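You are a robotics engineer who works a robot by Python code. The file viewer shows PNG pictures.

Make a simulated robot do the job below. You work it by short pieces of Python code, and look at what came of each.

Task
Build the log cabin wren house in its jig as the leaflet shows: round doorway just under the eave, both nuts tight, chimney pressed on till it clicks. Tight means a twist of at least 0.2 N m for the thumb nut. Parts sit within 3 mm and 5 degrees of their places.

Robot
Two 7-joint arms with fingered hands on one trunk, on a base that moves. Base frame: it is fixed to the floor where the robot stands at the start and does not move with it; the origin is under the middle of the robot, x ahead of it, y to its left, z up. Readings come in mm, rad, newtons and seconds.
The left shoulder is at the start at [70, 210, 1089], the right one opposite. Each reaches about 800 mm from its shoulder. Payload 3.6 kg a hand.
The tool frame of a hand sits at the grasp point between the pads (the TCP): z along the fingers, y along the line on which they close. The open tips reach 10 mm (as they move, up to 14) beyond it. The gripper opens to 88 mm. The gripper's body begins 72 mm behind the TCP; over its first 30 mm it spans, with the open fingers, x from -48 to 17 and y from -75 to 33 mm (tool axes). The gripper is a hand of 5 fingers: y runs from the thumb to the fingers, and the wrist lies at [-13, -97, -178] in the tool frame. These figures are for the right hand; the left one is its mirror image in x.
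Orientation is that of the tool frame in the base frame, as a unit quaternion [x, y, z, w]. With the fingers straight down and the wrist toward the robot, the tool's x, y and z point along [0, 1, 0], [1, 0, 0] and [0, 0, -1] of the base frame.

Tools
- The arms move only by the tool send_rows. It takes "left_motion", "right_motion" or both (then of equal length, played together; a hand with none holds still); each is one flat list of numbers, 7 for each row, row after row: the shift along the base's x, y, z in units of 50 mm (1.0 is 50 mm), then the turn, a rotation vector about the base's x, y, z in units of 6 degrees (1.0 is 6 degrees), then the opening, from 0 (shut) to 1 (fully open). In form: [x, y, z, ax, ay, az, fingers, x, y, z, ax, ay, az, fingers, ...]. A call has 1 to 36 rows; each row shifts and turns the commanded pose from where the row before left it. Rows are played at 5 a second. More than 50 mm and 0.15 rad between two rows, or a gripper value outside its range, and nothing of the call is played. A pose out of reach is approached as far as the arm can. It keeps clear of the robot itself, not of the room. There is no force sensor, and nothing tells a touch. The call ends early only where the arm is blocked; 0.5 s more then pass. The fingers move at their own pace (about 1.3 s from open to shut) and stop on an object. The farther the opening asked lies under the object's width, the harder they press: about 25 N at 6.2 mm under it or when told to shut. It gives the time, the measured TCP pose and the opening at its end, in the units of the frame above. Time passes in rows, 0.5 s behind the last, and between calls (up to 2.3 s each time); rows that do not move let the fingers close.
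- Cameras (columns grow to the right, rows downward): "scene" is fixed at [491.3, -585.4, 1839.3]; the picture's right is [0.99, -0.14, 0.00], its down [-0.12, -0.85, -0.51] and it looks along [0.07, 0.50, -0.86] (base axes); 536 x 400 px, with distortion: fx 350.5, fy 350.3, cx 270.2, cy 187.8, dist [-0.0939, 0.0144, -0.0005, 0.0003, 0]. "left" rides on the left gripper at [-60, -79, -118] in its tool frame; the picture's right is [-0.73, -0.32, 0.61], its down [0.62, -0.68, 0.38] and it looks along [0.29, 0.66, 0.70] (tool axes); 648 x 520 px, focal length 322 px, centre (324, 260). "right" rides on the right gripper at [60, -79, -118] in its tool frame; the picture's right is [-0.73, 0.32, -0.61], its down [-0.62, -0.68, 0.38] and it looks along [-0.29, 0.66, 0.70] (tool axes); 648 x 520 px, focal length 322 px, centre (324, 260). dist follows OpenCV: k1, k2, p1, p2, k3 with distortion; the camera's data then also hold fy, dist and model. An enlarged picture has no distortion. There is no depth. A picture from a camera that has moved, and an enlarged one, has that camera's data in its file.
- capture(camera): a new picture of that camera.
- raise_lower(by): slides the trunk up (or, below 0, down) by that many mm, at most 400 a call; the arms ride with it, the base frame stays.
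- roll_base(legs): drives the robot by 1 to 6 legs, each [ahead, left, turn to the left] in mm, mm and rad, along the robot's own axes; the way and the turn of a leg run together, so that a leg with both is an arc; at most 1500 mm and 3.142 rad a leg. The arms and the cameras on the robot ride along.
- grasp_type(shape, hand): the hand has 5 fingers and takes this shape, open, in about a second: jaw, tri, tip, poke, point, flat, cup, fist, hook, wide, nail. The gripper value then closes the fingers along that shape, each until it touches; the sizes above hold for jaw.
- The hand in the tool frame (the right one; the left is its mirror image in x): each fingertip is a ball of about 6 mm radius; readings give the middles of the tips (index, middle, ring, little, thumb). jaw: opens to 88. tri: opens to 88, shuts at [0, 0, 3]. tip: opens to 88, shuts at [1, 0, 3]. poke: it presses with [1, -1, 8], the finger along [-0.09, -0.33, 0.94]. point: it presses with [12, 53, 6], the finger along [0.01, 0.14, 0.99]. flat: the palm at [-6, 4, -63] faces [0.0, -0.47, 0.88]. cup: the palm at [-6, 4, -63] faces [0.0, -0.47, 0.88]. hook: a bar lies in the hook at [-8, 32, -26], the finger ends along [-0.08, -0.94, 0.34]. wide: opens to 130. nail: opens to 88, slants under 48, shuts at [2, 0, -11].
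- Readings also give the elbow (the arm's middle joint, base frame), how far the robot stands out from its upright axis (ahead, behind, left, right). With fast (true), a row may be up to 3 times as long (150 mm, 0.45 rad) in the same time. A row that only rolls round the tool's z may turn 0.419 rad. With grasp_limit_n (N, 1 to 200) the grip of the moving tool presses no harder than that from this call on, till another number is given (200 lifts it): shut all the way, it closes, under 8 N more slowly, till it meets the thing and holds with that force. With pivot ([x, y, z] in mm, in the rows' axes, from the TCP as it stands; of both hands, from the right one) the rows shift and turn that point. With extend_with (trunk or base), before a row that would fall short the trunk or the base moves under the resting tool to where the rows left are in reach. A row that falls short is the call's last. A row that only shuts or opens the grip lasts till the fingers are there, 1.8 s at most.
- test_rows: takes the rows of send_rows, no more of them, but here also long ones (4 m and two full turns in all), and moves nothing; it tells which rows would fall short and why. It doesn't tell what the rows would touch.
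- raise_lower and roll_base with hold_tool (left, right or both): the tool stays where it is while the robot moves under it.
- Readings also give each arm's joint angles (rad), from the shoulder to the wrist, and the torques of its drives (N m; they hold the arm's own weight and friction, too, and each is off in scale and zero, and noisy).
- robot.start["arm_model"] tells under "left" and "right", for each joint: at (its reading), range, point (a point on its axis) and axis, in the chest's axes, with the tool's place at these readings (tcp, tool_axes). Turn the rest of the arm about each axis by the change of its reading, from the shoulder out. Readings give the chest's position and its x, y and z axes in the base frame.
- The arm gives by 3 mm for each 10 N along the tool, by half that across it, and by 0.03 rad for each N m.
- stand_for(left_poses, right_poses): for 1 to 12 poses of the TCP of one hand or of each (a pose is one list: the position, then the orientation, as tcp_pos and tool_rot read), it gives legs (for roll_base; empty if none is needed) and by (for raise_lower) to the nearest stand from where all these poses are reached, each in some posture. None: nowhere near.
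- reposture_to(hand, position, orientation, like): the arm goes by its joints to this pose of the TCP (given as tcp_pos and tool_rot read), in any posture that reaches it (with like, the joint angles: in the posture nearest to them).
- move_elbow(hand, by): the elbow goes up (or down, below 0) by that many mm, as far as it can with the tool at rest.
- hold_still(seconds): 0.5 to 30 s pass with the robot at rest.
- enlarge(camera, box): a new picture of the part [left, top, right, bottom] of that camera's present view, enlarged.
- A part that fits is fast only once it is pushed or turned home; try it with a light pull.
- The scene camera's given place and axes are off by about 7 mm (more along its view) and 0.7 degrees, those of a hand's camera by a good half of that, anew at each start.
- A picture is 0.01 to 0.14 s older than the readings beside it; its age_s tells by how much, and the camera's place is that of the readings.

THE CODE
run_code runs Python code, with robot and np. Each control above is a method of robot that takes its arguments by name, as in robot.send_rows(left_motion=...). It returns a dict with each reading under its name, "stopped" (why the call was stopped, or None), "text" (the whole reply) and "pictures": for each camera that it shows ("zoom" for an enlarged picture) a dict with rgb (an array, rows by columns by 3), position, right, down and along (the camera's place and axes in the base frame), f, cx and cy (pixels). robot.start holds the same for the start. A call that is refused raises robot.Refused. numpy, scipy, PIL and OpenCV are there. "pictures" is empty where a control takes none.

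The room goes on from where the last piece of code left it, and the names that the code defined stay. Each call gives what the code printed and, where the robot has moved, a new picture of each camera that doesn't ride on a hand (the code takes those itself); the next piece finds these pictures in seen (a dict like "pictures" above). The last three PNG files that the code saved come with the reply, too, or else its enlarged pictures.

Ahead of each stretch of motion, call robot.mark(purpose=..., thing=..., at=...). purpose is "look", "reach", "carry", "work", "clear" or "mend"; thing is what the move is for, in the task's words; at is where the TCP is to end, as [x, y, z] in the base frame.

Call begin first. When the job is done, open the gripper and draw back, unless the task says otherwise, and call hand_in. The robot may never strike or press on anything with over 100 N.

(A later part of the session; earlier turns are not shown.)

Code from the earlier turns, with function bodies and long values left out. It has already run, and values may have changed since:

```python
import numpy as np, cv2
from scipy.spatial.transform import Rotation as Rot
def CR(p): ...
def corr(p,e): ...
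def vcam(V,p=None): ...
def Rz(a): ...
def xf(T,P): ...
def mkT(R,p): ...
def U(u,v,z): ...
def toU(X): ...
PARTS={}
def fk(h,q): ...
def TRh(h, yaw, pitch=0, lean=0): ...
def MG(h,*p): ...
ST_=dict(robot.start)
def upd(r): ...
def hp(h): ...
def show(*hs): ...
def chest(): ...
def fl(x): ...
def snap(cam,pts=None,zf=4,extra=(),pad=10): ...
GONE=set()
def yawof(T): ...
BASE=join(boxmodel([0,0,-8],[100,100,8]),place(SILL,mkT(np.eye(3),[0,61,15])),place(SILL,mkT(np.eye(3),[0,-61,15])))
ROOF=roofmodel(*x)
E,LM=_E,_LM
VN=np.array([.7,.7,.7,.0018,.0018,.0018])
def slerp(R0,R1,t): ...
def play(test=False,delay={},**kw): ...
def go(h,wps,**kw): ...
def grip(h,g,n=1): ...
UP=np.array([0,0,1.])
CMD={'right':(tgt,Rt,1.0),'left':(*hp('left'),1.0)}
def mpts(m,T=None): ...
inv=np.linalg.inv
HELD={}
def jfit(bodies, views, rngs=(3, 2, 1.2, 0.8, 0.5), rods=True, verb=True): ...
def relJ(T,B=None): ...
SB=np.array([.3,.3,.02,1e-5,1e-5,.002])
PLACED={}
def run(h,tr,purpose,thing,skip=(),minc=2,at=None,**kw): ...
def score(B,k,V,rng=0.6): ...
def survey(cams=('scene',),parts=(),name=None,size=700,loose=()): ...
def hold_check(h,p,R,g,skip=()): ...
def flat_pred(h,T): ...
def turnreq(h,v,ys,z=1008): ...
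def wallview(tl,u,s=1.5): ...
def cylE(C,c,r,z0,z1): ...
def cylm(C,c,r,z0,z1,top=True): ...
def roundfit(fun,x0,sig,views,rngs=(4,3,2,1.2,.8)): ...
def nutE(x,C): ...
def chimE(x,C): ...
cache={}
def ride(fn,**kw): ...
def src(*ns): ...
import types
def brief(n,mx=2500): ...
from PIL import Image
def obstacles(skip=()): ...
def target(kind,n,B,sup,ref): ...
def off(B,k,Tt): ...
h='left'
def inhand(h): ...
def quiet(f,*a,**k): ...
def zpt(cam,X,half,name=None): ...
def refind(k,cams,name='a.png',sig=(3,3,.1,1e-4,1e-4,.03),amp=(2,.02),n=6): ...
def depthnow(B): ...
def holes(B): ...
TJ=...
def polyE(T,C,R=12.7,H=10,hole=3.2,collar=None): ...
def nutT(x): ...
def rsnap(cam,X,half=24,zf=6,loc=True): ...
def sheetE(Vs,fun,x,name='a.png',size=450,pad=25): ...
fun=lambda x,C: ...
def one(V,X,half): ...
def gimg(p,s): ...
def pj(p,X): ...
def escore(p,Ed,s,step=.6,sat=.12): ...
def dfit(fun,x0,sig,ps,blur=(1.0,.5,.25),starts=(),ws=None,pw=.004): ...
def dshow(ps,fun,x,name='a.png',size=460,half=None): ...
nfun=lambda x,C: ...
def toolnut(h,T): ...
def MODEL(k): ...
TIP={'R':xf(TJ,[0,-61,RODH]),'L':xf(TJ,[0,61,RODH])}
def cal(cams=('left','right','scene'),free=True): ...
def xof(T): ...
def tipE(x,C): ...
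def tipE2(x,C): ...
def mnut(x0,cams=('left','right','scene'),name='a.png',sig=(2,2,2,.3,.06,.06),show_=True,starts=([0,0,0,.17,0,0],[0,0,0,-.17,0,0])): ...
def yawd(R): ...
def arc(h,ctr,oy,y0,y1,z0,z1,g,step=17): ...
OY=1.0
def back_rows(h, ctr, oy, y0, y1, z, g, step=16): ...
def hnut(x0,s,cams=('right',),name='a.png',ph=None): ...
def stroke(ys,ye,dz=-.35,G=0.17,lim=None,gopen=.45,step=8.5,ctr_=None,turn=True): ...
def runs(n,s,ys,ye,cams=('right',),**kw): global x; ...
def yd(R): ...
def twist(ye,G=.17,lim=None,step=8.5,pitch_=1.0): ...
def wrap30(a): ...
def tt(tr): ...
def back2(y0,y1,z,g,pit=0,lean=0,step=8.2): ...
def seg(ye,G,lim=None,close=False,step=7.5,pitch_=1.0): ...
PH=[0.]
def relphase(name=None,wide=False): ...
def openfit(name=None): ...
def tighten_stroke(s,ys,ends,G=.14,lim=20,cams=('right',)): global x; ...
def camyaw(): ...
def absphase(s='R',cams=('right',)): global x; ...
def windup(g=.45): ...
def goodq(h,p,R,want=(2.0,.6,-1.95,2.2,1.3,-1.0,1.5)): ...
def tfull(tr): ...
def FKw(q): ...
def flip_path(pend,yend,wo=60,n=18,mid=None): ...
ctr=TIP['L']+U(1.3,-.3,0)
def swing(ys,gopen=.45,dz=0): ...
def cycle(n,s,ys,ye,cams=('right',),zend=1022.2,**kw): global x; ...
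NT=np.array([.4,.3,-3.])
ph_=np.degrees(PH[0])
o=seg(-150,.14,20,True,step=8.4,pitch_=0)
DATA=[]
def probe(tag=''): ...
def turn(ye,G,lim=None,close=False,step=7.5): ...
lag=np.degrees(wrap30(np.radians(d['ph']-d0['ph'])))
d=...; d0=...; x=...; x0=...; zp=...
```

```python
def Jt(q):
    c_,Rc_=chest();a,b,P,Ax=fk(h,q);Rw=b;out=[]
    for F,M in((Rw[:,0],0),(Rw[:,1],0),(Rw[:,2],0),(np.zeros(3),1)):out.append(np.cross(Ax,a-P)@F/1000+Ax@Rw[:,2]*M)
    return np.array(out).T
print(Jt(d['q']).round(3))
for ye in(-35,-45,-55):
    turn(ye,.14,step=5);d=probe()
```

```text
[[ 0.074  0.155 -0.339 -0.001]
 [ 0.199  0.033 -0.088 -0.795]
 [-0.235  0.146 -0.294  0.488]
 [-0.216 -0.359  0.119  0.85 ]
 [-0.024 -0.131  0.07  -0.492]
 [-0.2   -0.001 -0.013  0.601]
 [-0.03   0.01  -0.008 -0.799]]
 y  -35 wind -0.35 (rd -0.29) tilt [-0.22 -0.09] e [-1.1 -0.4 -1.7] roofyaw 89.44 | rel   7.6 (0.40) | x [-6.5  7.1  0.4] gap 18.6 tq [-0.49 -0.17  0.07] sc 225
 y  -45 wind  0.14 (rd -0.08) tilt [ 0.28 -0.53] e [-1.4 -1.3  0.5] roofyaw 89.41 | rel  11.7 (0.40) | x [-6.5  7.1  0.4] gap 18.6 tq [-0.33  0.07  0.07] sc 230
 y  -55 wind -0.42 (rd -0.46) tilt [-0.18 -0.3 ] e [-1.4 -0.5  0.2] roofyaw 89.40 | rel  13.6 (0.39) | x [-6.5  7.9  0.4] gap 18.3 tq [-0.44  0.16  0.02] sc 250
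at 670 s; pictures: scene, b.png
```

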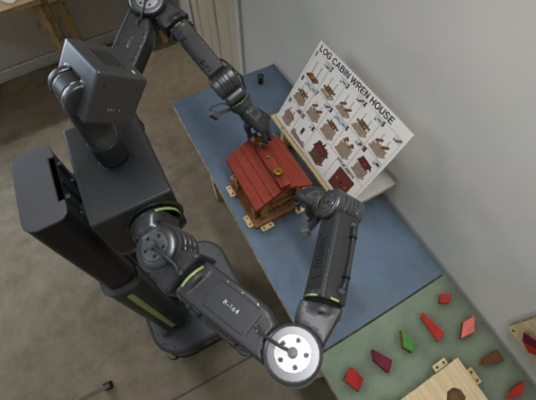

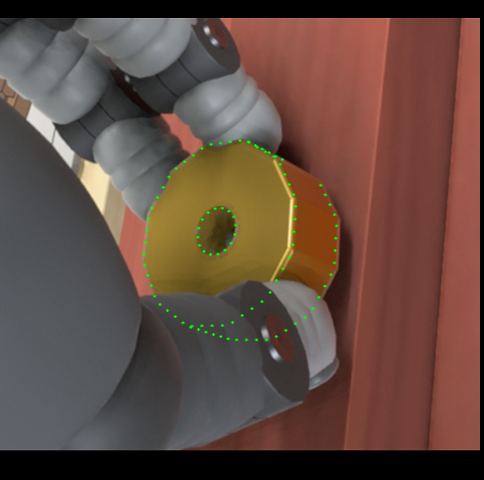

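```python
for ye in(-65,-75,-85,-95):
    turn(ye,.14,step=5);d=probe()
    if abs(d['F'][4,0])>3.5:break
```

```text
y  -65 wind -0.14 (rd -0.10) tilt [ 0.06 -0.29] e [0.1 0.  0.2] roofyaw 89.40 | rel  14.0 (0.38) | x [-6.5  7.6  0.4] gap 18.2 tq [-0.35  0.37 -0.03] sc 200
 y  -75 wind -0.08 (rd -0.11) tilt [-0.11 -0.2 ] e [-1.1  0.3  0.7] roofyaw 89.37 | rel -14.5 (0.40) | x [-6.5  7.6  0.9] gap 18.0 tq [-0.33  0.63 -0.02] sc 223
 y  -85 wind  0.12 (rd  0.02) tilt [-0.3  0. ] e [-0.1 -0.3  0.9] roofyaw 89.35 | rel -14.6 (0.40) | x [-5.7  9.8  0.9] gap 18.0 tq [ 0.01  0.39 -0.03] sc 226
 y  -95 wind -0.04 (rd -0.37) tilt [ 0.23 -0.5 ] e [ 0.1 -7.2  3. ] roofyaw 89.83 | rel   4.8 (0.15) | x [-6.   6.7 10. ] gap 10.1 tq [ 0.47 -1.44  0.28] sc 179
at 675 s; pictures: scene, b.png
```

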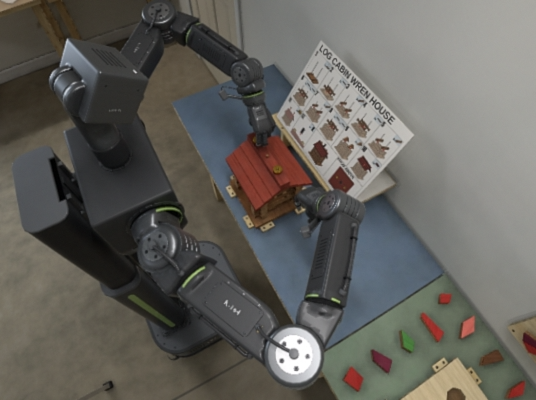

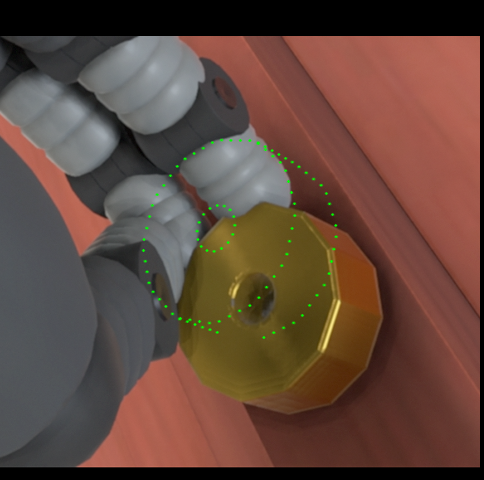

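```python
robot.mark(purpose='mend',thing='thumb nut',at=fl(CMD[h][0]));r=play(left=grip(h,.45));d=probe('open');tn=openfit()
for d in DATA:print(round(d['y']),d['tq'].round(2),d['q'].round(2),round(d['ph'],1))
```

```text
left 1 rows; err [-0.8  1.   1. ] [-0.47 -0.01 -0.49] gap 39.7
{"left joints allow a turn about the tool's z of": [1.396, -0.524]}
open y  -95 wind -0.52 (rd -0.49) tilt [-0.52 -0.26] e [-0.7  0.4  2.4] roofyaw 89.52 | rel  -3.5 (0.55) | x [-7.8  7.1  0.2] gap 39.7 tq [0.33 0.36 0.26] sc 187
  open: in tool [-1.71 -0.11 -1.98] rel phase -3.4 0.536
-150 [11.72  0.49  5.94 -1.88  0.59 -0.06  0.24] [ 1.85  0.53 -1.92  1.67  2.45 -1.38 -1.69] 12.5
32 [ 9.22  1.65  3.68 -3.38 -0.12 -0.37  0.23] [ 2.34  0.19 -2.23  2.25  1.48 -1.25  2.45] 10.1
0 [ 7.83  0.83  4.01 -2.84 -0.33  0.23  0.19] [ 2.36  0.39 -2.29  2.39  1.13 -1.03  2.07] 11.8
-35 [ 9.43 -1.13  5.46 -2.32 -0.37  0.17  0.18] [ 2.19  0.71 -2.2   2.37  1.08 -0.79  1.27] 12.7
-70 [ 8.71 -0.47  5.89 -2.61  0.1   0.45  0.16] [ 2.08  0.82 -2.11  2.2   1.72 -0.61  0.06] 11.9
-105 [10.45 -0.41  7.06 -2.24  0.48  0.34  0.15] [ 1.84  0.78 -1.87  1.96  2.21 -0.95 -0.91] 13.4
-150 [11.83 -0.56  6.87 -1.66  1.06  0.16  0.16] [ 1.81  0.54 -1.86  1.67  2.42 -1.41 -1.66] 12.3
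5 [ 8.44  1.49  3.87 -2.46 -0.16 -0.23  0.12] [ 2.37  0.34 -2.29  2.37  1.19 -1.05  2.14] 12.4
-25 [ 8.4   0.27  4.23 -3.65 -0.53 -0.47  0.07] [ 2.23  0.63 -2.22  2.4   1.02 -0.88  1.54] 7.8
-35 [ 9.79  0.29  5.02 -3.66 -0.49 -0.17  0.07] [ 2.2   0.7  -2.21  2.37  1.08 -0.78  1.27] 7.6
-45 [ 8.51 -0.98  4.95 -3.23 -0.33  0.07  0.07] [ 2.17  0.76 -2.19  2.34  1.2  -0.69  0.97] 11.7
-55 [10.12 -0.03  5.64 -3.38 -0.44  0.16  0.02] [ 2.14  0.79 -2.17  2.29  1.38 -0.61  0.62] 13.6
-65 [ 9.49  0.16  5.98 -3.73 -0.35  0.37 -0.03] [ 2.12  0.81 -2.16  2.23  1.61 -0.58  0.24] 14.0
-75 [ 9.22 -0.27  6.24 -3.71 -0.33  0.63 -0.02] [ 2.04  0.83 -2.08  2.17  1.82 -0.63 -0.12] -14.5
-85 [ 9.26 -0.25  6.16 -2.51  0.01  0.39 -0.03] [ 1.95  0.83 -1.98  2.1   1.99 -0.73 -0.43] -14.6
-95 [ 8.7   1.    3.65 -0.57  0.47 -1.44  0.28] [ 1.89  0.81 -1.92  2.03  2.12 -0.82 -0.7 ] 4.8
-95 [10.27  0.    6.03 -1.4   0.33  0.36  0.26] [ 1.89  0.81 -1.92  2.03  2.12 -0.82 -0.7 ] -3.5
at 677 s; pictures: scene, b.png
```

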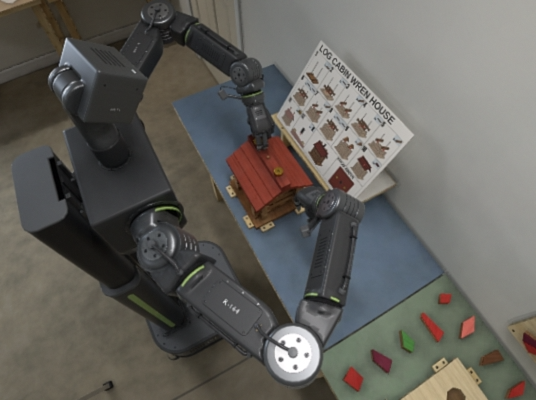

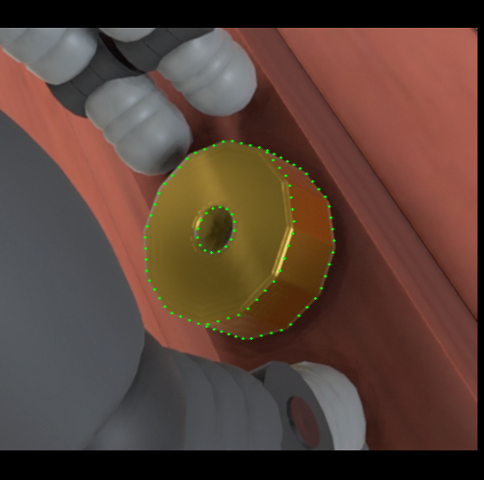

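```python
def comb(q):
    J=Jt(np.array(q))[4:];c=np.linalg.solve(J[:2,:2].T,-J[2,:2]);c=np.r_[c,1];return c,c@J[:,3],c@J[:,2]
print('left nut')
for d in DATA:
    c,sM,sZ=comb(d['q']);print(round(d['y']),'c',c[:2].round(2),'sM %.2f sZ %.4f'%(sM,sZ),'M+const %.3f'%(c@d['tq'][4:]/sM))
print('right nut')
c_,Rc_=chest()
for tag,y_,t in[('free',-45,(-.01,.65,.23)),('free',-40,(.26,.6,.23)),('last',-50,(-.05,0,.18)),('free',-95,(1.1,.08,.33)),('free',-95,(.75,-.33,.29)),('last',-100,(.41,-.21,.14)),('tight',-80,(-.09,.82,.19)),('tight',-95,(.02,.7,.06)),('open',-95,(.33,.05,.21)),('tight',-120,(.44,.09,.11)),('open',-120,(.47,.03,.22)),('free',-150,(1.28,-1.18,.41)),('free',-150,(.85,-.48,.26)),('free',-150,(1.32,-.63,.31)),('free',-150,(1.2,-.47,.26)),('free',-150,(1.07,-.33,.26)),('free',-150,(1.42,-.66,.32)),('free',-150,(.72,-.8,.3)),('last',-150,(.41,-.53,.14))]:
    q1,m_=goodq(h,U(533,-256,1020),TRh(h,y_),want=(np.interp(y_,[-150,-95,-40],[1.72,1.9,2.15]),0,np.interp(y_,[-150,-95,-40],[-1.74,-1.9,-2.1]),0,0,np.interp(y_,[-150,-95,-40],[-1.38,-.85,-.8]),0));c,sM,sZ=comb(q1);print(tag,y_,q1[4:].round(2),'c',c[:2].round(2),'M+const %.3f'%(c@np.array(t)/sM))
```

```text
left nut
-150 c [-0.05  0.15] sM -0.88 sZ 0.0000 M+const -0.232
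32 c [ 0.17 -0.05] sM -0.93 sZ -0.0000 M+const -0.243
0 c [ 0.16 -0.11] sM -0.96 sZ -0.0000 M+const -0.117
-35 c [ 0.02 -0.16] sM -0.90 sZ -0.0000 M+const -0.159
-70 c [-0.21 -0.06] sM -0.73 sZ -0.0000 M+const -0.153
-105 c [-0.16  0.07] sM -0.81 sZ 0.0000 M+const -0.122
-150 c [-0.05  0.15] sM -0.88 sZ 0.0000 M+const -0.150
5 c [ 0.17 -0.1 ] sM -0.96 sZ -0.0000 M+const -0.121
-25 c [ 0.08 -0.16] sM -0.93 sZ -0.0000 M+const -0.110
-35 c [ 0.02 -0.16] sM -0.90 sZ -0.0000 M+const -0.095
-45 c [-0.05 -0.15] sM -0.86 sZ -0.0000 M+const -0.088
-55 c [-0.13 -0.12] sM -0.79 sZ -0.0000 M+const -0.072
-65 c [-0.2  -0.08] sM -0.74 sZ -0.0000 M+const -0.012
-75 c [-0.22 -0.04] sM -0.73 sZ -0.0000 M+const -0.039
-85 c [-0.2  0. ] sM -0.75 sZ 0.0000 M+const 0.041
-95 c [-0.18  0.04] sM -0.78 sZ 0.0000 M+const -0.174
-95 c [-0.18  0.04] sM -0.78 sZ 0.0000 M+const -0.276
right nut
free -45 [ 1.16 -0.73  1.29] c [ 0.03 -0.16] M+const -0.136
free -40 [ 1.14 -0.79  1.41] c [ 0.06 -0.16] M+const -0.160
last -50 [ 1.2  -0.67  1.16] c [-0.   -0.16] M+const -0.203
free -95 [ 2.08 -0.68 -0.45] c [-0.21  0.01] M+const -0.130
free -95 [ 2.08 -0.68 -0.45] c [-0.21  0.01] M+const -0.173
last -100 [ 2.17 -0.72 -0.6 ] c [-0.2   0.03] M+const -0.068
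tight -80 [ 1.74 -0.62  0.08] c [-0.2  -0.06] M+const -0.212
tight -95 [ 2.08 -0.68 -0.45] c [-0.21  0.01] M+const -0.081
open -95 [ 2.08 -0.68 -0.45] c [-0.21  0.01] M+const -0.189
tight -120 [ 2.32 -0.98 -1.04] c [-0.14  0.09] M+const -0.067
open -120 [ 2.32 -0.98 -1.04] c [-0.14  0.09] M+const -0.190
free -150 [ 2.69 -1.24 -1.71] c [-0.04  0.15] M+const -0.198
free -150 [ 2.69 -1.24 -1.71] c [-0.04  0.15] M+const -0.171
free -150 [ 2.69 -1.24 -1.71] c [-0.04  0.15] M+const -0.178
free -150 [ 2.69 -1.24 -1.71] c [-0.04  0.15] M+const -0.155
free -150 [ 2.69 -1.24 -1.71] c [-0.04  0.15] M+const -0.186
free -150 [ 2.69 -1.24 -1.71] c [-0.04  0.15] M+const -0.179
free -150 [ 2.69 -1.24 -1.71] c [-0.04  0.15] M+const -0.167
last -150 [ 2.69 -1.24 -1.71] c [-0.04  0.15] M+const -0.047
at 677 s; pictures: none, as the robot has not moved
```

```python
def nutcam(name='b.png'):
    V=snap('left');V['n']=np.zeros(6);p,R=hp(h);pc=V['p']['position']-R@[-60,-79,-118];c0=pc+R@NT;ps=[one(V,c0-UP*4,24)];y_=np.radians(yd(R))
    xx,sc=dfit(nfun,np.r_[toU(c0),y_+PH[0],0,0],[2,2,2,.4,0,0],ps,starts=[[0,0,1.5,.17,0,0],[0,0,-1,-.17,0,0],[1,-1,0,0,0,0]],blur=(1.5,.7,.25))
    if name:dshow(ps,nfun,xx,name,half=1.25,size=440)
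    PH[0]=wrap30(xx[3]-y_);return np.degrees(PH[0])%30,(R.T@(U(*xx[:3])-pc)).round(1),float(sc[0])
def gauge(tag=''):
    ph,tn,sc=nutcam();q=ST_['left_joint angles'];c,sM,_=comb(q);M=c@np.array(ST_['left_joint torques'][4:])/sM+.15;F=np.array(ST_['left_fingertips'])[[0,1,4]];y_=yd(CMD[h][1])
    print('%s y %.0f M %.3f rel %.1f abs %.1f nut %s (%.2f) x %s y %s z %s gap %.1f'%(tag,y_,M,ph,(ph+yd(hp(h)[1]))%30,tn,sc,F[:,0],F[:,1],F[:,2],ST_['left_finger_gap']));return dict(M=M,ph=ph,ab=(ph+yd(hp(h)[1]))%30,tn=tn,F=F,sc=sc)
def place(y1,want,g=.36):
    # open hand to yaw y1 with the nut at 'want' in the tool frame
    global ctr,OX
    ph,tn,sc=nutcam(None);p0,R0_,g0=CMD[h];c=p0+R0_@tn;R1=TRh(h,y1);p1=c-R1@np.array(want,float);n=max(1,int(np.ceil(abs(y1-yd(R0_))/8.2)))
    tr=[(p0+(p1-p0)*i/n,slerp(R0_,R1,i/n),g0 if i<n else g) for i in range(1,n+1)];ctr=c;robot.mark(purpose='work',thing='thumb nut',at=fl(p1));return quiet(play,left=tr)
def crank(dy,G,lim=None,close=False,step=5):
    p0,R0_,_=CMD[h];o_=R0_.T@(ctr-p0);y0=yd(R0_);n=int(np.ceil(abs(dy)/step));tr=[(p0,R0_,G)] if close else []
    for i in range(1,n+1):R=TRh(h,y0+dy*i/n);tr.append((ctr-R@o_,R,G))
    robot.mark(purpose='work',thing='thumb nut',at=fl(tr[-1][0]));return quiet(play,left=tr,**({'grasp_limit_n':lim} if lim else {}))
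g0_=gauge('open');place(-106,(.6,.6,-2.3));gauge('open')
crank(-10,.1,25,True);g1=gauge()
for i in range(3):
    if g1['F'][2,0]>2 or g1['F'][2,0]<-3.5 or g1['sc']<.25:break
    crank(-8,.1);g1=gauge()
```

```text
open y -95 M -0.126 rel 26.8 abs 21.3 nut [-1.1 -0.5 -2.1] (0.55) x [-7.8  7.1  0.2] y [ 26.6  25.  -27.3] z [3.8 3.1 3. ] gap 39.7
open y -106 M -0.099 rel 6.8 abs 20.4 nut [ 1.   0.  -2.4] (0.52) x [-7.   7.5 -0.1] y [ 21.4  22.  -21.8] z [2.7 3.5 2. ] gap 31.5
 y -116 M -0.036 rel 17.2 abs 20.9 nut [ 1.4  0.3 -3.2] (0.33) x [-7.9  8.7 -2. ] y [ 13.4  16.2 -14.1] z [2.6 3.  2.4] gap 17.9
 y -124 M 0.186 rel 24.2 abs 20.4 nut [ 1.1  0.1 -2.9] (0.32) x [-7.5  8.7 -3.8] y [ 13.1  16.2 -14.5] z [3.1 3.  2.1] gap 17.5
at 682 s; pictures: scene, b.png
```

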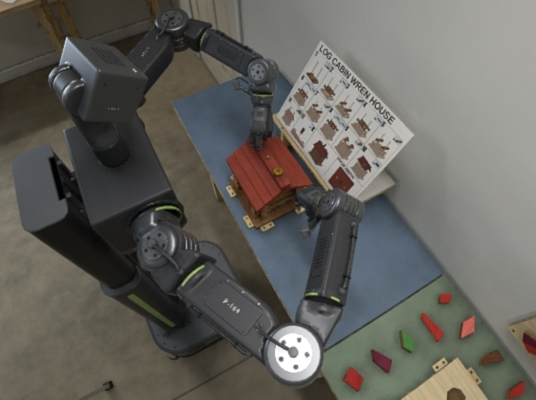

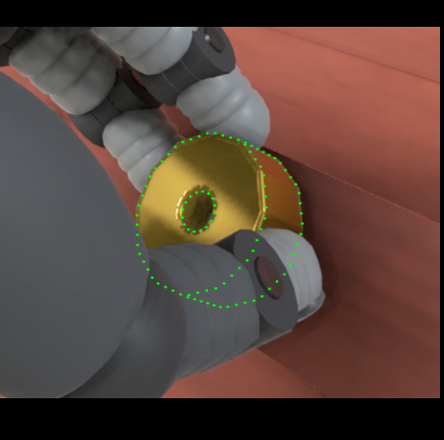

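```python
for i in range(2):
    crank(-7,.1);g1=gauge()
    if g1['F'][2,0]>2 or g1['F'][2,0]<-7 or g1['sc']<.25 or g1['M']<.1:break
```

```text
y -131 M 0.139 rel 28.4 abs 17.5 nut [ 4.6 -0.6 -2.9] (0.27) x [-7.   7.9 -0.5] y [ 10.   17.  -12.7] z [1.9 2.9 2.1] gap 17.1
 y -138 M 0.079 rel 11.6 abs 23.1 nut [-1.9  2.9 -4.1] (0.13) x [-5.9  8.8  1.2] y [  6.2  18.2 -11.4] z [0.3 3.6 1.6] gap 16.7
at 684 s; pictures: scene, b.png
```

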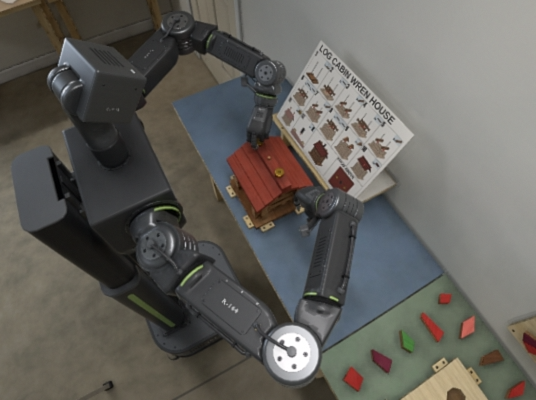

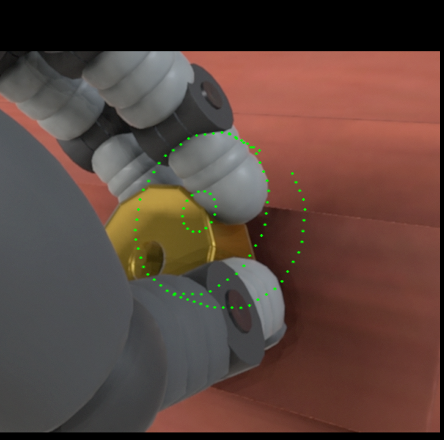

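```python
def opn(g=.42):
    robot.mark(purpose='work',thing='thumb nut',at=fl(CMD[h][0]));quiet(play,left=grip(h,g));return gauge('open')
g0_=opn()
def attempt(g0_,want,dy,rel0=5,G=.1,lim=25,step=7,near_=-70):
    y=yd(CMD[h][1]);y1=y+(g0_['ph']-rel0);y1-=30*np.round((y1-near_)/30)
    place(y1,want);crank(dy,G,lim,True,step);a=gauge();b=opn();adv=(g0_['ab']-b['ab']+5)%30-5;print('   ADVANCE %.1f'%adv);return b,adv
g0_,adv=attempt(g0_,(-1.5,.5,-2.3),-26,near_=-100)
```

```text
open y -138 M -0.105 rel 21.0 abs 2.7 nut [ 2.8 -1.1 -1.4] (0.47) x [-6.5  7.5 -0.7] y [ 24.3  25.1 -25.2] z [3. 3. 2.] gap 37.6
 y -118 M 0.088 rel 15.3 abs 17.1 nut [-2.3  1.1 -3.4] (0.37) x [-7.9  9.6 -2. ] y [ 17.   15.5 -13.9] z [2.7 3.3 2.5] gap 18.0
open y -118 M -0.045 rel 14.5 abs 16.1 nut [-1.1  1.2 -3.2] (0.53) x [-7.3  7.5  0.1] y [ 25.1  24.9 -25.5] z [3.8 3.1 2.5] gap 37.0
   ADVANCE 16.6
at 691 s; pictures: scene, b.png
```

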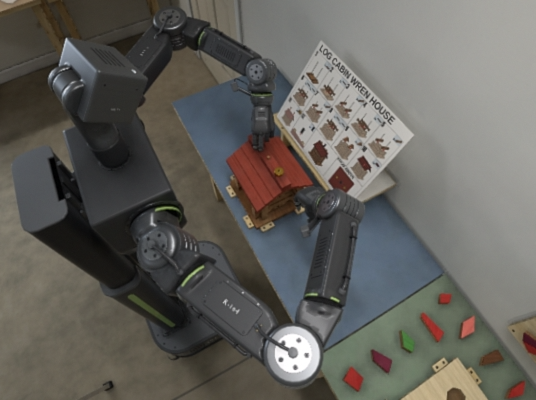

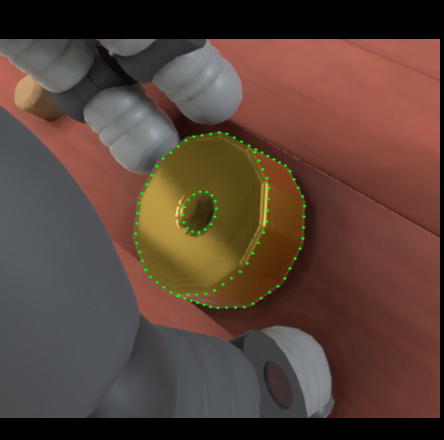

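```python
def attempt2(g0_,want,dys,rel0=5,G=.1,lim=25,step=7,near_=-70):
    y=yd(CMD[h][1]);y1=y+(g0_['ph']-rel0);y1-=30*np.round((y1-near_)/30)
    place(y1,want);ph=rel0;lag=0;tot=0
    for i,dy in enumerate(dys):
        crank(dy,G,lim if i==0 else None,i==0,step);a=gauge();lag+=(a['ph']-ph+6)%30-6;ph=a['ph'];tot-=dy;print('   lag %.1f nut %.1f'%(lag,tot-lag))
        if a['F'][2,0]>1.8 or a['F'][2,0]<-6 or a['sc']<.25 or lag>24 or a['F'][0,1]<11.5 or a['tn'][0]<-4.5:break
    b=opn();print('   abs change',round((g0_['ab']-b['ab'])%30,1));return b
g0_=attempt2(g0_,(-1.0,.5,-2.3),(-21,-14,-14,-14),near_=-70)
```

```text
y -100 M 0.067 rel 24.6 abs 14.9 nut [-0.8  5.4 -4.1] (0.16) x [-5.5  8.1 -4. ] y [ 16.5  13.5 -14. ] z [4.3 2.  1.9] gap 15.2
   lag 19.6 nut 1.4
open y -100 M -0.064 rel 9.2 abs 29.1 nut [ 2.4 -2.1 -3.6] (0.17) x [-7.4  7.  -0.2] y [ 25.4  23.9 -25. ] z [4.5 3.7 2.3] gap 37.4
   abs change 17.0
at 697 s; pictures: scene, b.png
```

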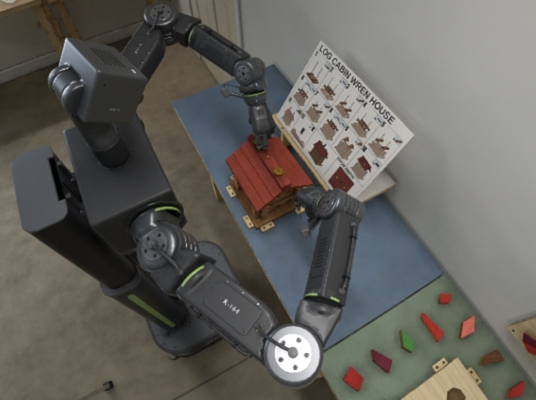

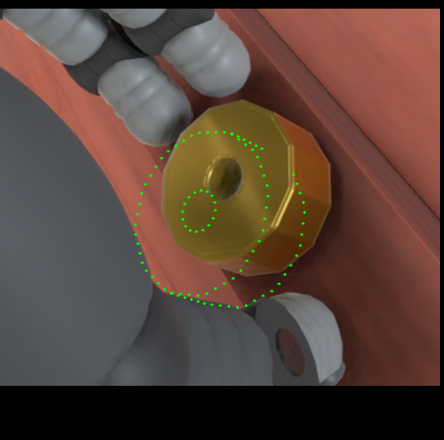

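```python
def nutcam(name='b.png'):
    V=snap('left');V['n']=np.zeros(6);p,R=hp(h);pc=V['p']['position']-R@[-60,-79,-118];c0=pc+R@[0,.5,-2.6];ps=[one(V,c0-UP*4,30)];y_=np.radians(yd(R));P=ps[0];pp=P['f']/np.linalg.norm(c0-P['position'])
    gs=[]
    for a in np.arange(-7,7.1,1.):
        for b in np.arange(-6,6.1,1.):
            x0=np.r_[toU(c0+R@[a,b,0]),y_+PH[0],0,0];gs.append((escore(P,nfun(x0,P['position']),.7*pp,step=1.2),x0))
    gs.sort(key=lambda t:-t[0]);best=None
    for s_,x0 in gs[:2]:
        xx,sc=dfit(nfun,x0,[2,2,1.5,.4,0,0],ps,starts=[[0,0,0,.17,0,0],[0,0,0,-.17,0,0]],blur=(.7,.25))
        if best is None or sc[0]>best[1]:best=(xx,sc[0])
    xx,sc=best
    if name:dshow(ps,nfun,xx,name,half=1.25,size=440)
    PH[0]=wrap30(xx[3]-y_);return np.degrees(PH[0])%30,(R.T@(U(*xx[:3])-pc)).round(1),float(sc)
g0_=gauge('open');show(h);print(toU(CMD[h][0]),toU(ctr),toU(TIP['L']))
Vs,Bx=cal(('right','scene'));x[2]=1021.3;x,ps=hnut(x,'L',('right','scene'))
```

```text
open y -100 M -0.064 rel 18.6 abs 8.5 nut [-3.6  0.  -2.7] (0.53) x [-7.4  7.  -0.2] y [ 25.4  23.9 -25. ] z [4.5 3.7 2.3] gap 37.4
left [ 534.5 -132.8 1019.9] [-100.09   -0.22   -0.14] gap 37.4 q [ 1.85  0.79 -1.88  1.98  2.16 -0.89 -0.8 ]
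t 696.6 base [ 119.2 -198.9] 0.37 chest z 1191.3
[ 537.08525201 -133.11322919 1018.99899084] [ 536.01643298 -133.44129302 1021.29899084] [ 532.92189724 -133.42819679 1016.46810323]
  roof [ 1.0000e-02 -4.8000e-01  1.8947e+02] yaw 90.11 tilt 0.04 roll -0.01 [202, 220] [[-0.5, -0.9, 0.5]]
  nut top z 1023.23 phase 0.6 [0.35, 0.35, 0.35]
at 697 s; pictures: b.png, a.png
```

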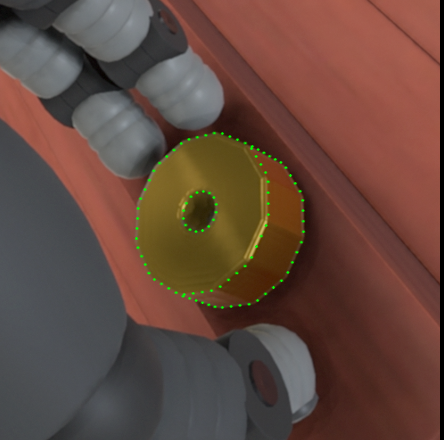

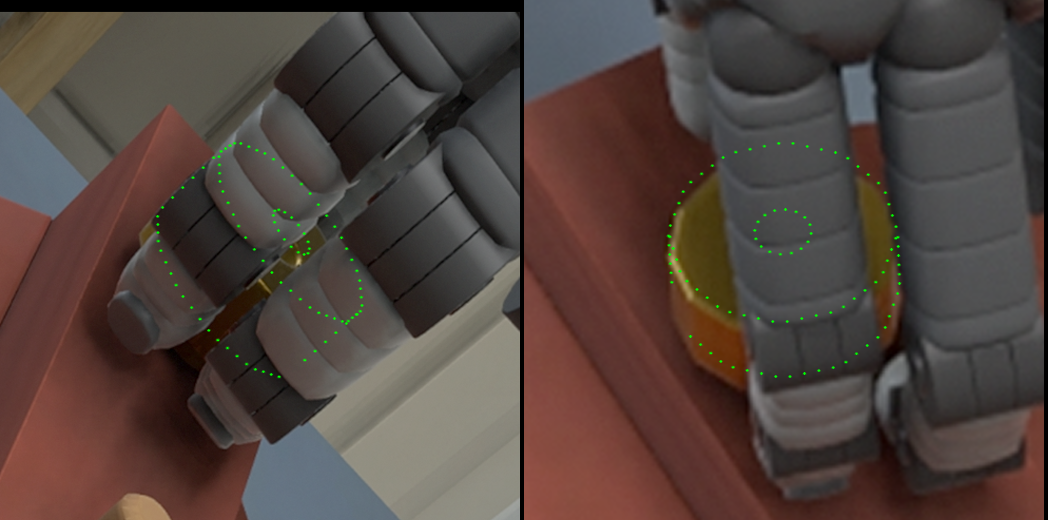

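```python
TJ0=TJ.copy();PLACED['roof']=Bx['roof'][1]
B,Vs=survey(('scene','right'),name='a.png',size=560);print('base',relJ(B['base'][1]))
for j in PLACED:print(j,relJ(B[j][1]),[round(score(B,j,V)) for V in Vs])
```

```text
GR [ -0.73 -61.02 157.76] yaw -179.92 tilt 0.17 roll 0.28 n [(18, 0.02)] sd [0.86 0.64 0.59]
  roof [ 1.6000e-01 -2.8000e-01  1.8945e+02] yaw 89.84 tilt 0.07 roll -0.02 n [(361, 0.16), (269, 0.05)] sd [0.08 0.15 0.16]
Traceback (most recent call last):
  File "code244", line 3, in <module>
    B,Vs=survey(('scene','right'),name='a.png',size=560);print('base',relJ(B['base'][1]))
         ~~~~~~^^^^^^^^^^^^^^^^^^^^^^^^^^^^^^^^^^^^^^^^^
  File "code57", line 14, in survey
    if name:hcat([ovl(V,B,None,size) for V in Vs],name)
                  ~~~^^^^^^^^^^^^^^^
  File "code239", line 13, in place
    ph,tn,sc=nutcam(None);p0,R0_,g0=CMD[h];c=p0+R0_@tn;R1=TRh(h,y1);p1=c-R1@np.array(want,float);n=max(1,int(np.ceil(abs(y1-yd(R0_))/8.2)))
                                                          ~~~^^^^^^
  File "code20", line 4, in TRh
    return TR(yaw,pitch,lean if h=='right' else -lean)
ValueError: setting an array element with a sequence. The requested array has an inhomogeneous shape after 1 dimensions. The detected shape was (2,) + inhomogeneous part.
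at 697 s; pictures: 2452_zoom.png, 2453_zoom.png, 2455_zoom.png
```

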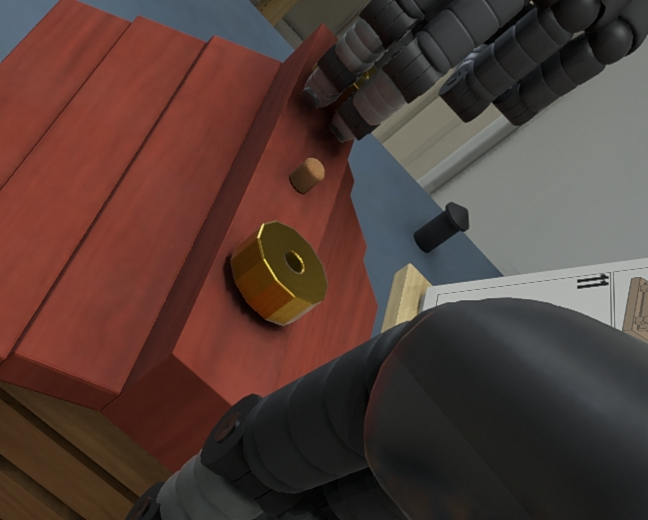

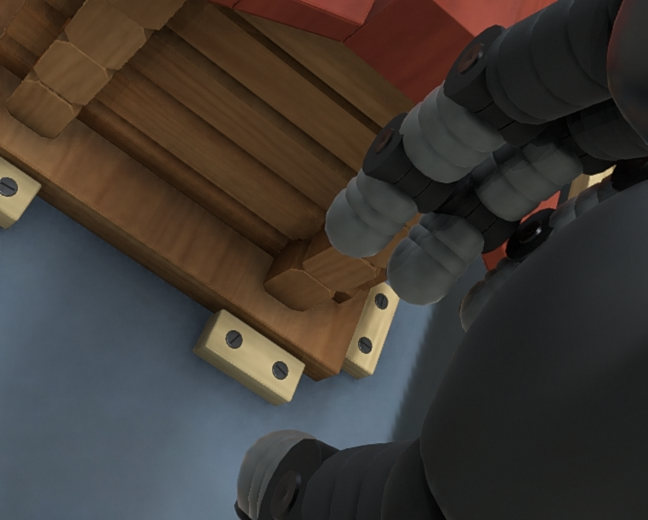

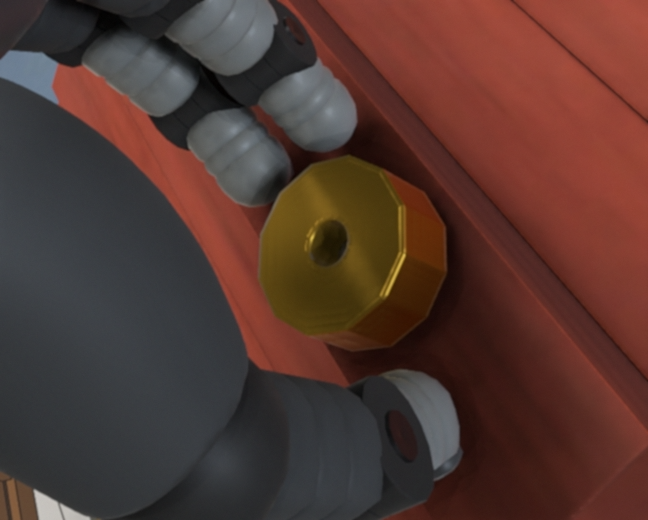

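```python
centre_hand=place
def place(m,T):return xf(T,m[0].reshape(-1,3)).reshape(-1,2,3),[xf(T,P) for P in m[1]]
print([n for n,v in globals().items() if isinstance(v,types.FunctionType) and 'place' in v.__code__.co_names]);brief('ovl',700)
def attempt2(g0_,want,dys,rel0=5,G=.1,lim=25,step=7,near_=-70):
    y=yd(CMD[h][1]);y1=y+(g0_['ph']-rel0);y1-=30*np.round((y1-near_)/30)
    centre_hand(y1,want);ph=rel0;lag=0;tot=0
    for i,dy in enumerate(dys):
        crank(dy,G,lim if i==0 else None,i==0,step);a=gauge();lag+=(a['ph']-ph+6)%30-6;ph=a['ph'];tot-=dy;print('   lag %.1f nut %.1f'%(lag,tot-lag))
        if a['F'][2,0]>1.8 or a['F'][2,0]<-6.5 or a['sc']<.25 or lag>26 or a['F'][0,1]<11.5 or a['tn'][0]<-5:break
    b=opn();print('   abs change',round((g0_['ab']-b['ab'])%30,1));return b
del attempt
B,Vs=survey(('scene','right'),name='a.png',size=560);print('base',relJ(B['base'][1]))
for j in PLACED:print(j,relJ(B[j][1]),[round(score(B,j,V)) for V in Vs])
```

```text
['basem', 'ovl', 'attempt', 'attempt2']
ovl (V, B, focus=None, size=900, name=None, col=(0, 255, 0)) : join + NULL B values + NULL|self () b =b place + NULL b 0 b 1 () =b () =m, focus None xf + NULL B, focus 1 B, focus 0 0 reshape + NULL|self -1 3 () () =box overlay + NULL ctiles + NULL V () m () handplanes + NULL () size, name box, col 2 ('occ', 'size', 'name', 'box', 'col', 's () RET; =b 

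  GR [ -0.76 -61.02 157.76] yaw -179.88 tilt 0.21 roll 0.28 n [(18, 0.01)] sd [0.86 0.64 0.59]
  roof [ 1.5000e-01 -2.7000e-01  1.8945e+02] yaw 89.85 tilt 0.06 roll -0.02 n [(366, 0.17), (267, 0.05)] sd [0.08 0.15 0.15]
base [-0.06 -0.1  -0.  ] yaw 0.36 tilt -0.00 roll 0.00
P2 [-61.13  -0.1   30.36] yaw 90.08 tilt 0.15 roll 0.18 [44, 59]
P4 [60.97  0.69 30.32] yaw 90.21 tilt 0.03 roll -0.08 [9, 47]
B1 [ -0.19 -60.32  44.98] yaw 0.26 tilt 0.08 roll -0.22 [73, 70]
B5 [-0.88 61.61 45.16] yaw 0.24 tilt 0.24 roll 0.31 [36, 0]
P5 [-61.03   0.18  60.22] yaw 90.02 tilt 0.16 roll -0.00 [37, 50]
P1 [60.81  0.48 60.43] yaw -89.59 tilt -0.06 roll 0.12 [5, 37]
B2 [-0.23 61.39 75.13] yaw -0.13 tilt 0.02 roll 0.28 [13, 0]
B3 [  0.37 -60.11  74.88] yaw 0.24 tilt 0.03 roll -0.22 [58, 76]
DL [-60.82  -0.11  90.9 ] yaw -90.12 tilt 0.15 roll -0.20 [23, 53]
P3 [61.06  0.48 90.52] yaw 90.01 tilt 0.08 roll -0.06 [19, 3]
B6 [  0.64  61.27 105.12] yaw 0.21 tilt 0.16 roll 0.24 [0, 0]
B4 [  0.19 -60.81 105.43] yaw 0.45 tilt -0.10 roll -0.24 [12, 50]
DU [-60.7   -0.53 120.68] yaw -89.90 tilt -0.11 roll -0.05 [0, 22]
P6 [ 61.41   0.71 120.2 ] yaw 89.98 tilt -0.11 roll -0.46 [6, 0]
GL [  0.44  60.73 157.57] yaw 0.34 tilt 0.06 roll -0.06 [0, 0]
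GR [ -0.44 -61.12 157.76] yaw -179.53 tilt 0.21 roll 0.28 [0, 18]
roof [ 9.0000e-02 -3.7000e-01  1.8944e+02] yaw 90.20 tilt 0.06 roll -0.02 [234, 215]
at 697 s; pictures: a.png
```

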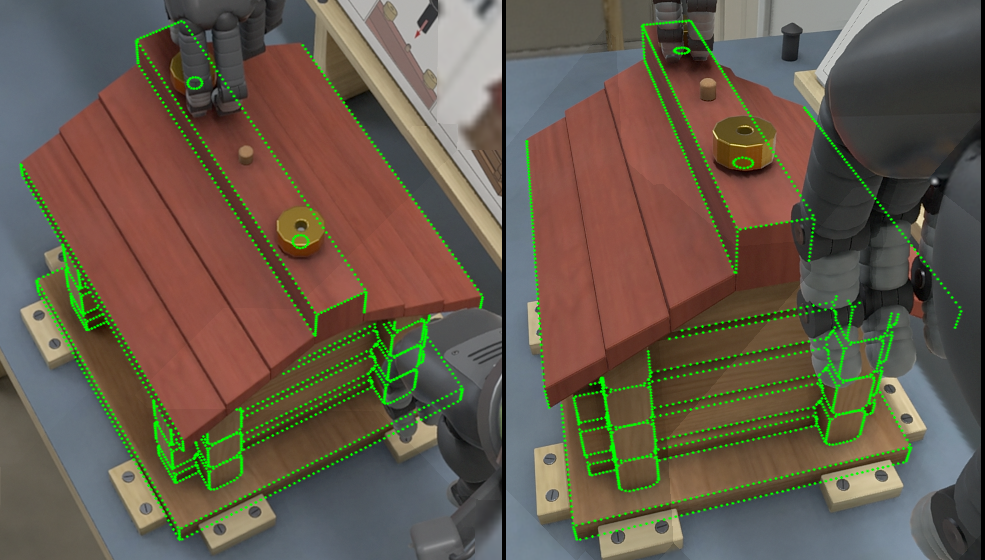

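```python
TJ=B['base'][1].copy()
g0_=attempt2(g0_,(-.3,.5,-2.3),(-20,-10,-10,-10,-10),near_=-80)
```

```text
y -106 M 0.064 rel 22.8 abs 6.5 nut [ 0.3 -0.9 -2.2] (0.33) x [-7.2 11.1 -4.1] y [ 14.9  14.7 -14. ] z [3.6 2.9 1.9] gap 15.4
   lag 17.8 nut 2.2
 y -116 M 0.141 rel 0.8 abs 4.7 nut [ 2.3 -0.7 -2.1] (0.27) x [-8.6 13.7 -3.6] y [ 11.4  13.  -12.9] z [3.1 3.3 2. ] gap 14.3
   lag 25.8 nut 4.2
open y -116 M -0.070 rel 0.8 abs 4.5 nut [ 1.8 -0.7 -2.6] (0.53) x [-7.   7.5  0.2] y [ 23.7  23.2 -26. ] z [3.  3.1 1.9] gap 38.1
   abs change 4.0
at 702 s; pictures: scene, b.png
```

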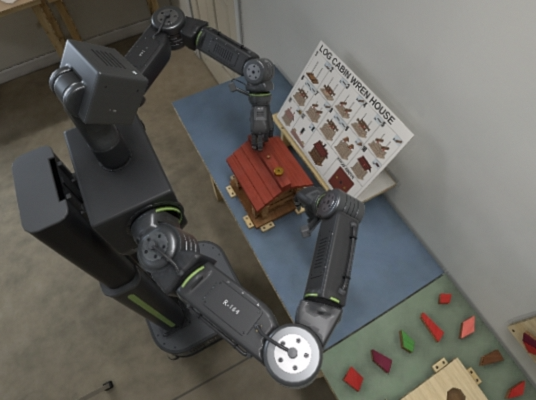

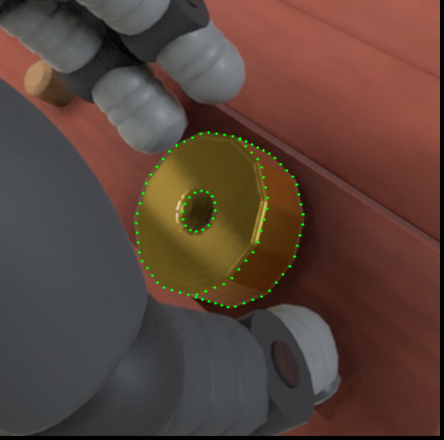

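```python
PARTS['n1']=mkT(np.eye(3),U(532.9,-133.4,1021.3));GONE.discard('n1');HELD.pop('left',None)
STS=np.array([[119,-199,100,.37]],float);cache.clear()
ys_=list(range(30,-181,-30));print('      ',*['%6d'%y for y in ys_])
for v_,nm in((-133.4,'L'),(-256.5,'R')):
    for le in(-60,-45,-30,30,45,60):print(nm,'%4d'%le,*['%6.2f'%MG('left',533,v_,1017,y,0,le)[0] for y in ys_])
sh=ST_['left_shape'];ST_['left_shape']='tip'
for le in(-45,45):
    for y in(0,-60,-90,-120):
        R=TRh(h,y,0,le);p=U(532.9,-133.4,1016.3)-R@[0,0,3];print(le,y,toU(R@[13,-97,-178]).round(),end=' ');hold_check(h,p,R,.3,skip=['n1','rodL'])
ST_['left_shape']=sh
```

```text
30      0    -30    -60    -90   -120   -150   -180
L  -60  -1.00  -0.91  -0.53  -1.00  -1.00   0.14   0.49   0.02
L  -45  -0.72  -0.44   0.02  -1.00  -1.00   0.21   0.46   0.07
L  -30  -0.25   0.08   0.14   0.04   0.12   0.34   0.37   0.05
L   30  -1.00   0.06   0.28   0.56   0.25  -0.04  -0.27  -0.43
L   45  -1.00   0.06   0.36   0.46   0.07  -0.26  -0.56  -0.85
L   60  -1.00   0.10   0.46   0.27  -0.11  -0.53  -1.00  -1.00
R  -60  -1.00  -1.00  -1.00  -0.38   0.12   0.22   0.53   0.18
R  -45  -1.00  -1.00  -1.00   0.05   0.18   0.31   0.60   0.17
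R  -30  -1.00  -1.00  -0.25   0.31   0.30   0.46   0.52   0.12
R   30   0.03   0.23   0.39   0.67   0.32  -0.04  -1.00  -1.00
R   45   0.08   0.18   0.42   0.58   0.14  -1.00  -1.00  -1.00
R   60  -0.01   0.18   0.49   0.43  -0.03  -1.00  -1.00  -1.00
-45 0 [ -97. -117.  135.] left clear: hand-roof 2@0[0,-19,3], hand-rodL 9@0[0,-19,3]
-45 -60 [-150.   26.  135.] left clear: hand-roof 2@0[0,-19,3], hand-rodL 9@0[0,-19,3]
-45 -90 [-117.   97.  135.] left clear: hand-roof 2@0[0,-19,3], hand-rodL 9@0[0,-19,3]
-45 -120 [-53. 142. 135.] left clear: hand-roof 2@0[0,-19,3], hand-rodL 9@0[0,-19,3]
45 0 [-97. 135. 117.] left clear: hand-roof 2@0[0,-19,3], hand-rodL 9@0[0,-19,3]
45 -60 [ 68. 152. 117.] left clear: hand-roof 2@0[0,-19,3], hand-rodL 9@0[0,-19,3]
45 -90 [135.  97. 117.] left clear: hand-roof 2@0[0,-19,3], hand-rodL 9@0[0,-19,3]
45 -120 [165.  16. 117.] left clear: hand-roof 2@0[0,-19,3], hand-rodL 9@0[0,-19,3]
at 702 s; pictures: none, as the robot has not moved
```

```python
NC={'L':U(532.9,-133.6,1016.3),'R':U(533.3,-256.6,1016.6)}
LE=45;Y0=-25;R1=TRh(h,Y0,0,LE);p0,R0_l,g0=CMD[h];err=U(-1.5,0.3,1.0)
pg=NC['L']-R1@[-.5,0,3]-err
tr=go(h,[(p0+UP*26,R0_l,g0,14),(pg+UP*30,R1,.5,20)],rnd=4)
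r=run(h,tr,'work','thumb nut',skip=['n1'],at=pg)
if r:
    r=upd(robot.grasp_type(shape='tip',hand='left'));CMD[h]=(CMD[h][0],CMD[h][1],1.0);print(ST_['left_fingertips'])
    tr=go(h,[(pg+UP*16,R1,.5,7),(pg,R1,.42,7)],rnd=1);r=run(h,tr,'work','thumb nut',skip=['n1'],minc=-1);print(ST_['left_fingertips'])
    a=zpt('left',NC['L'],70);b=zpt('right',NC['L'],45);W=Image.new('RGB',(1300,520));W.paste(a.resize((650,520)),(0,0));W.paste(b.resize((650,520),Image.LANCZOS),(650,0));W.save('a.png')
```

```text
left clear: hand-roof 5@0[0,-19,3], hand-rodL 14@0[-7,19,3]
29 rows: ['every row is in reach']
left 29 rows; err [-2.4 -0.8  3. ] [-0.13 -0.21 -0.2 ] gap 43.6
{"left joints allow a turn about the tool's z of": [1.92, -2.443]}
left [ 533.  -132.4 1050.1] [-25.2   -0.25 -45.02] gap 43.6 q [ 2.16  1.01 -2.34  2.25  1.98 -0.23  0.66]
t 709.3 base [ 119.2 -198.9] 0.37 chest z 1189.6
[[-0.4, 47.5, 2.0], [7.1, -3.1, -36.9], [21.1, -6.6, -45.6], [29.6, -7.3, -51.5], [-0.4, -49.0, 1.1]]
left clear: hand-roof 1@4[0,-19,3], hand-rodL 13@4[0,-19,3]
5 rows: ['every row is in reach']
left 5 rows; err [-1.9 -1.1  2.4] [ 0.05 -0.26 -0.12] gap 33.7
{"left joints allow a turn about the tool's z of": [0.0, 0.0]}
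left [ 533.6 -132.7 1019.5] [-25.12  -0.21 -44.85] gap 33.7 q [ 2.    1.03 -2.25  2.24  1.77 -0.23  0.78]
t 712.1 base [ 119.2 -198.9] 0.37 chest z 1187.4
[[0.7, 22.1, 3.1], [6.9, -3.0, -40.8], [21.5, -6.2, -47.9], [30.8, -7.8, -52.1], [-0.3, -21.3, 2.0]]
at 712 s; pictures: scene, a.png
```

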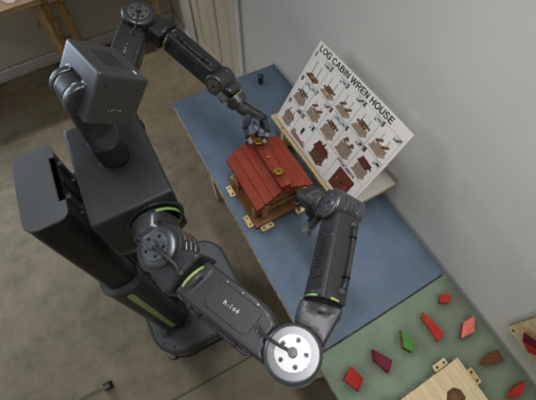

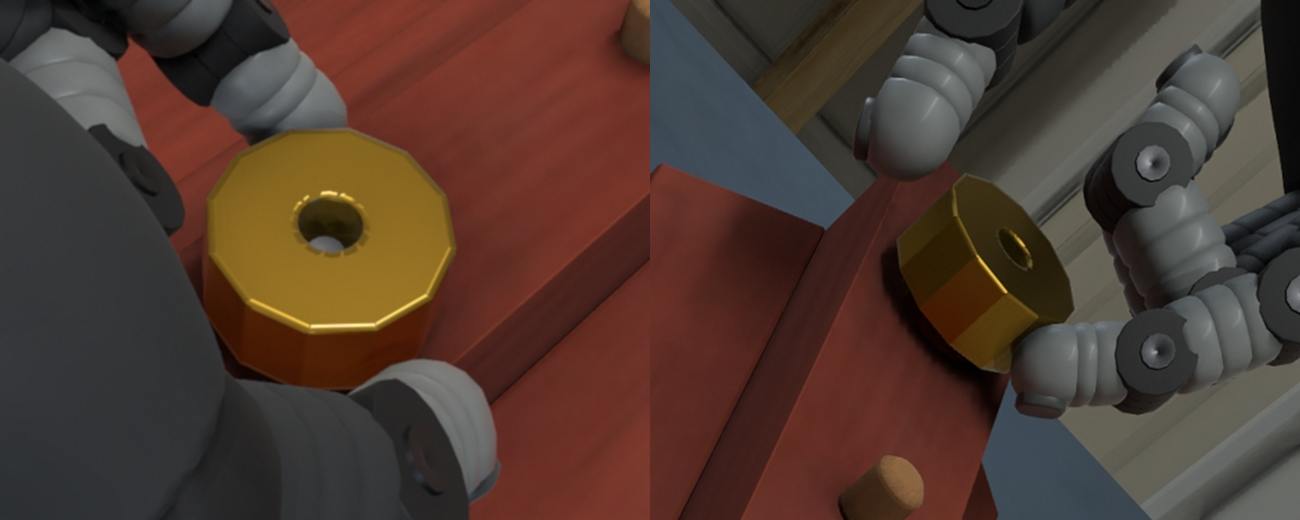

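```python
def nutcam2(name='b.png'):
    V=snap('left');V['n']=np.zeros(6);p,R=hp(h);pc=V['p']['position']-R@[-60,-79,-118];m=pc+R@[0,0,2.6];y_=np.radians(yd(R));Rh=TRh(h,yd(R));c0=m+UP*5;ps=[one(V,m,30)];P=ps[0];pp=P['f']/np.linalg.norm(c0-P['position']);gs=[]
    for a in np.arange(-7,7.1,1.):
        for b in np.arange(-6,6.1,1.):
            x0=np.r_[toU(c0+Rh@[a,b,0]),y_+PH[0],0,0];gs.append((escore(P,nfun(x0,P['position']),.7*pp,step=1.2),x0))
    gs.sort(key=lambda t:-t[0]);best=None
    for s_,x0 in gs[:2]:
        xx,sc=dfit(nfun,x0,[2,2,2,.4,0,0],ps,starts=[[0,0,1,.17,0,0],[0,0,-1,-.17,0,0]],blur=(.7,.25),pw=.002)
        if best is None or sc[0]>best[1]:best=(xx,sc[0])
    xx,sc=best
    if name:dshow(ps,nfun,xx,name,half=1.3,size=480)
    PH[0]=wrap30(xx[3]-y_);return np.degrees(PH[0])%30,(Rh.T@(U(*xx[:3])-UP*5-m)).round(1),float(sc)
def gauge2(tag=''):
    ph,tn,sc=nutcam2();F=np.array(ST_['left_fingertips'])[[0,4]];y_=yd(hp(h)[1]);J=Jt(np.array(ST_['left_joint angles']))[4:];c=np.r_[np.linalg.solve(J[:2,:2].T,-J[2,:2]),1];c_,Rc_=chest();Ax=fk(h,np.array(ST_['left_joint angles']))[3];sM=c@(Ax[4:]@[0,0,-1])
    print('%s y %.0f rel %.1f abs %.1f nut %s (%.2f) idx %s thumb %s gap %.1f M~%.2f tq %s q6 %.2f'%(tag,y_,ph,(ph+y_)%30,tn,sc,F[0],F[1],ST_['left_finger_gap'],c@np.array(ST_['left_joint torques'][4:])/sM,ST_['left_joint torques'][4:],ST_['left_joint angles'][5]));return dict(ph=ph,ab=(ph+y_)%30,tn=tn,F=F,sc=sc)
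def crank2(dy,G,lim=None,close=False,step=6,pre=None):
    p0,R0_,g0=CMD[h];tr=[]
    if pre is not None:p0=p0+pre;tr=[(p0,R0_,min(g0,.37))]
    c=p0+R0_@[0,0,2.6];n=int(np.ceil(abs(dy)/step));tr+=[(p0,R0_,G)] if close else []
    for i in range(1,n+1):D=Rz(np.radians(dy*i/n));tr.append((c+D@(p0-c),D@R0_,G))
    if tt(tr)!='ok':print('reach');return None
    robot.mark(purpose='work',thing='thumb nut',at=fl(tr[-1][0]));return quiet(play,left=tr,**({'grasp_limit_n':lim} if lim else {}))
g0_=gauge2('open');pre=TRh(h,yd(CMD[h][1]))@(g0_['tn']-[0,.3,0]);print(toU(pre).round(1))
if g0_['sc']>.4 and np.linalg.norm(pre)<5:
    r=crank2(-18,.1,22,True,pre=pre);g1=gauge2()
```

```text
open y -25 rel 0.3 abs 5.2 nut [0.9 2.7 1.5] (0.56) idx [ 0.7 22.1  3.1] thumb [ -0.3 -21.3   2. ] gap 33.7 M~-0.32 tq [0.09, 0.55, 0.23] q6 -0.23
[ 2.6 -0.2 -1.5]
 y -43 rel 15.0 abs 2.1 nut [-0.7  1.   1.5] (0.40) idx [-1.1 15.9  3.4] thumb [ -1.8 -17.3   1.6] gap 20.4 M~0.00 tq [0.58, 0.17, 0.13] q6 -0.60
at 714 s; pictures: scene, b.png
```

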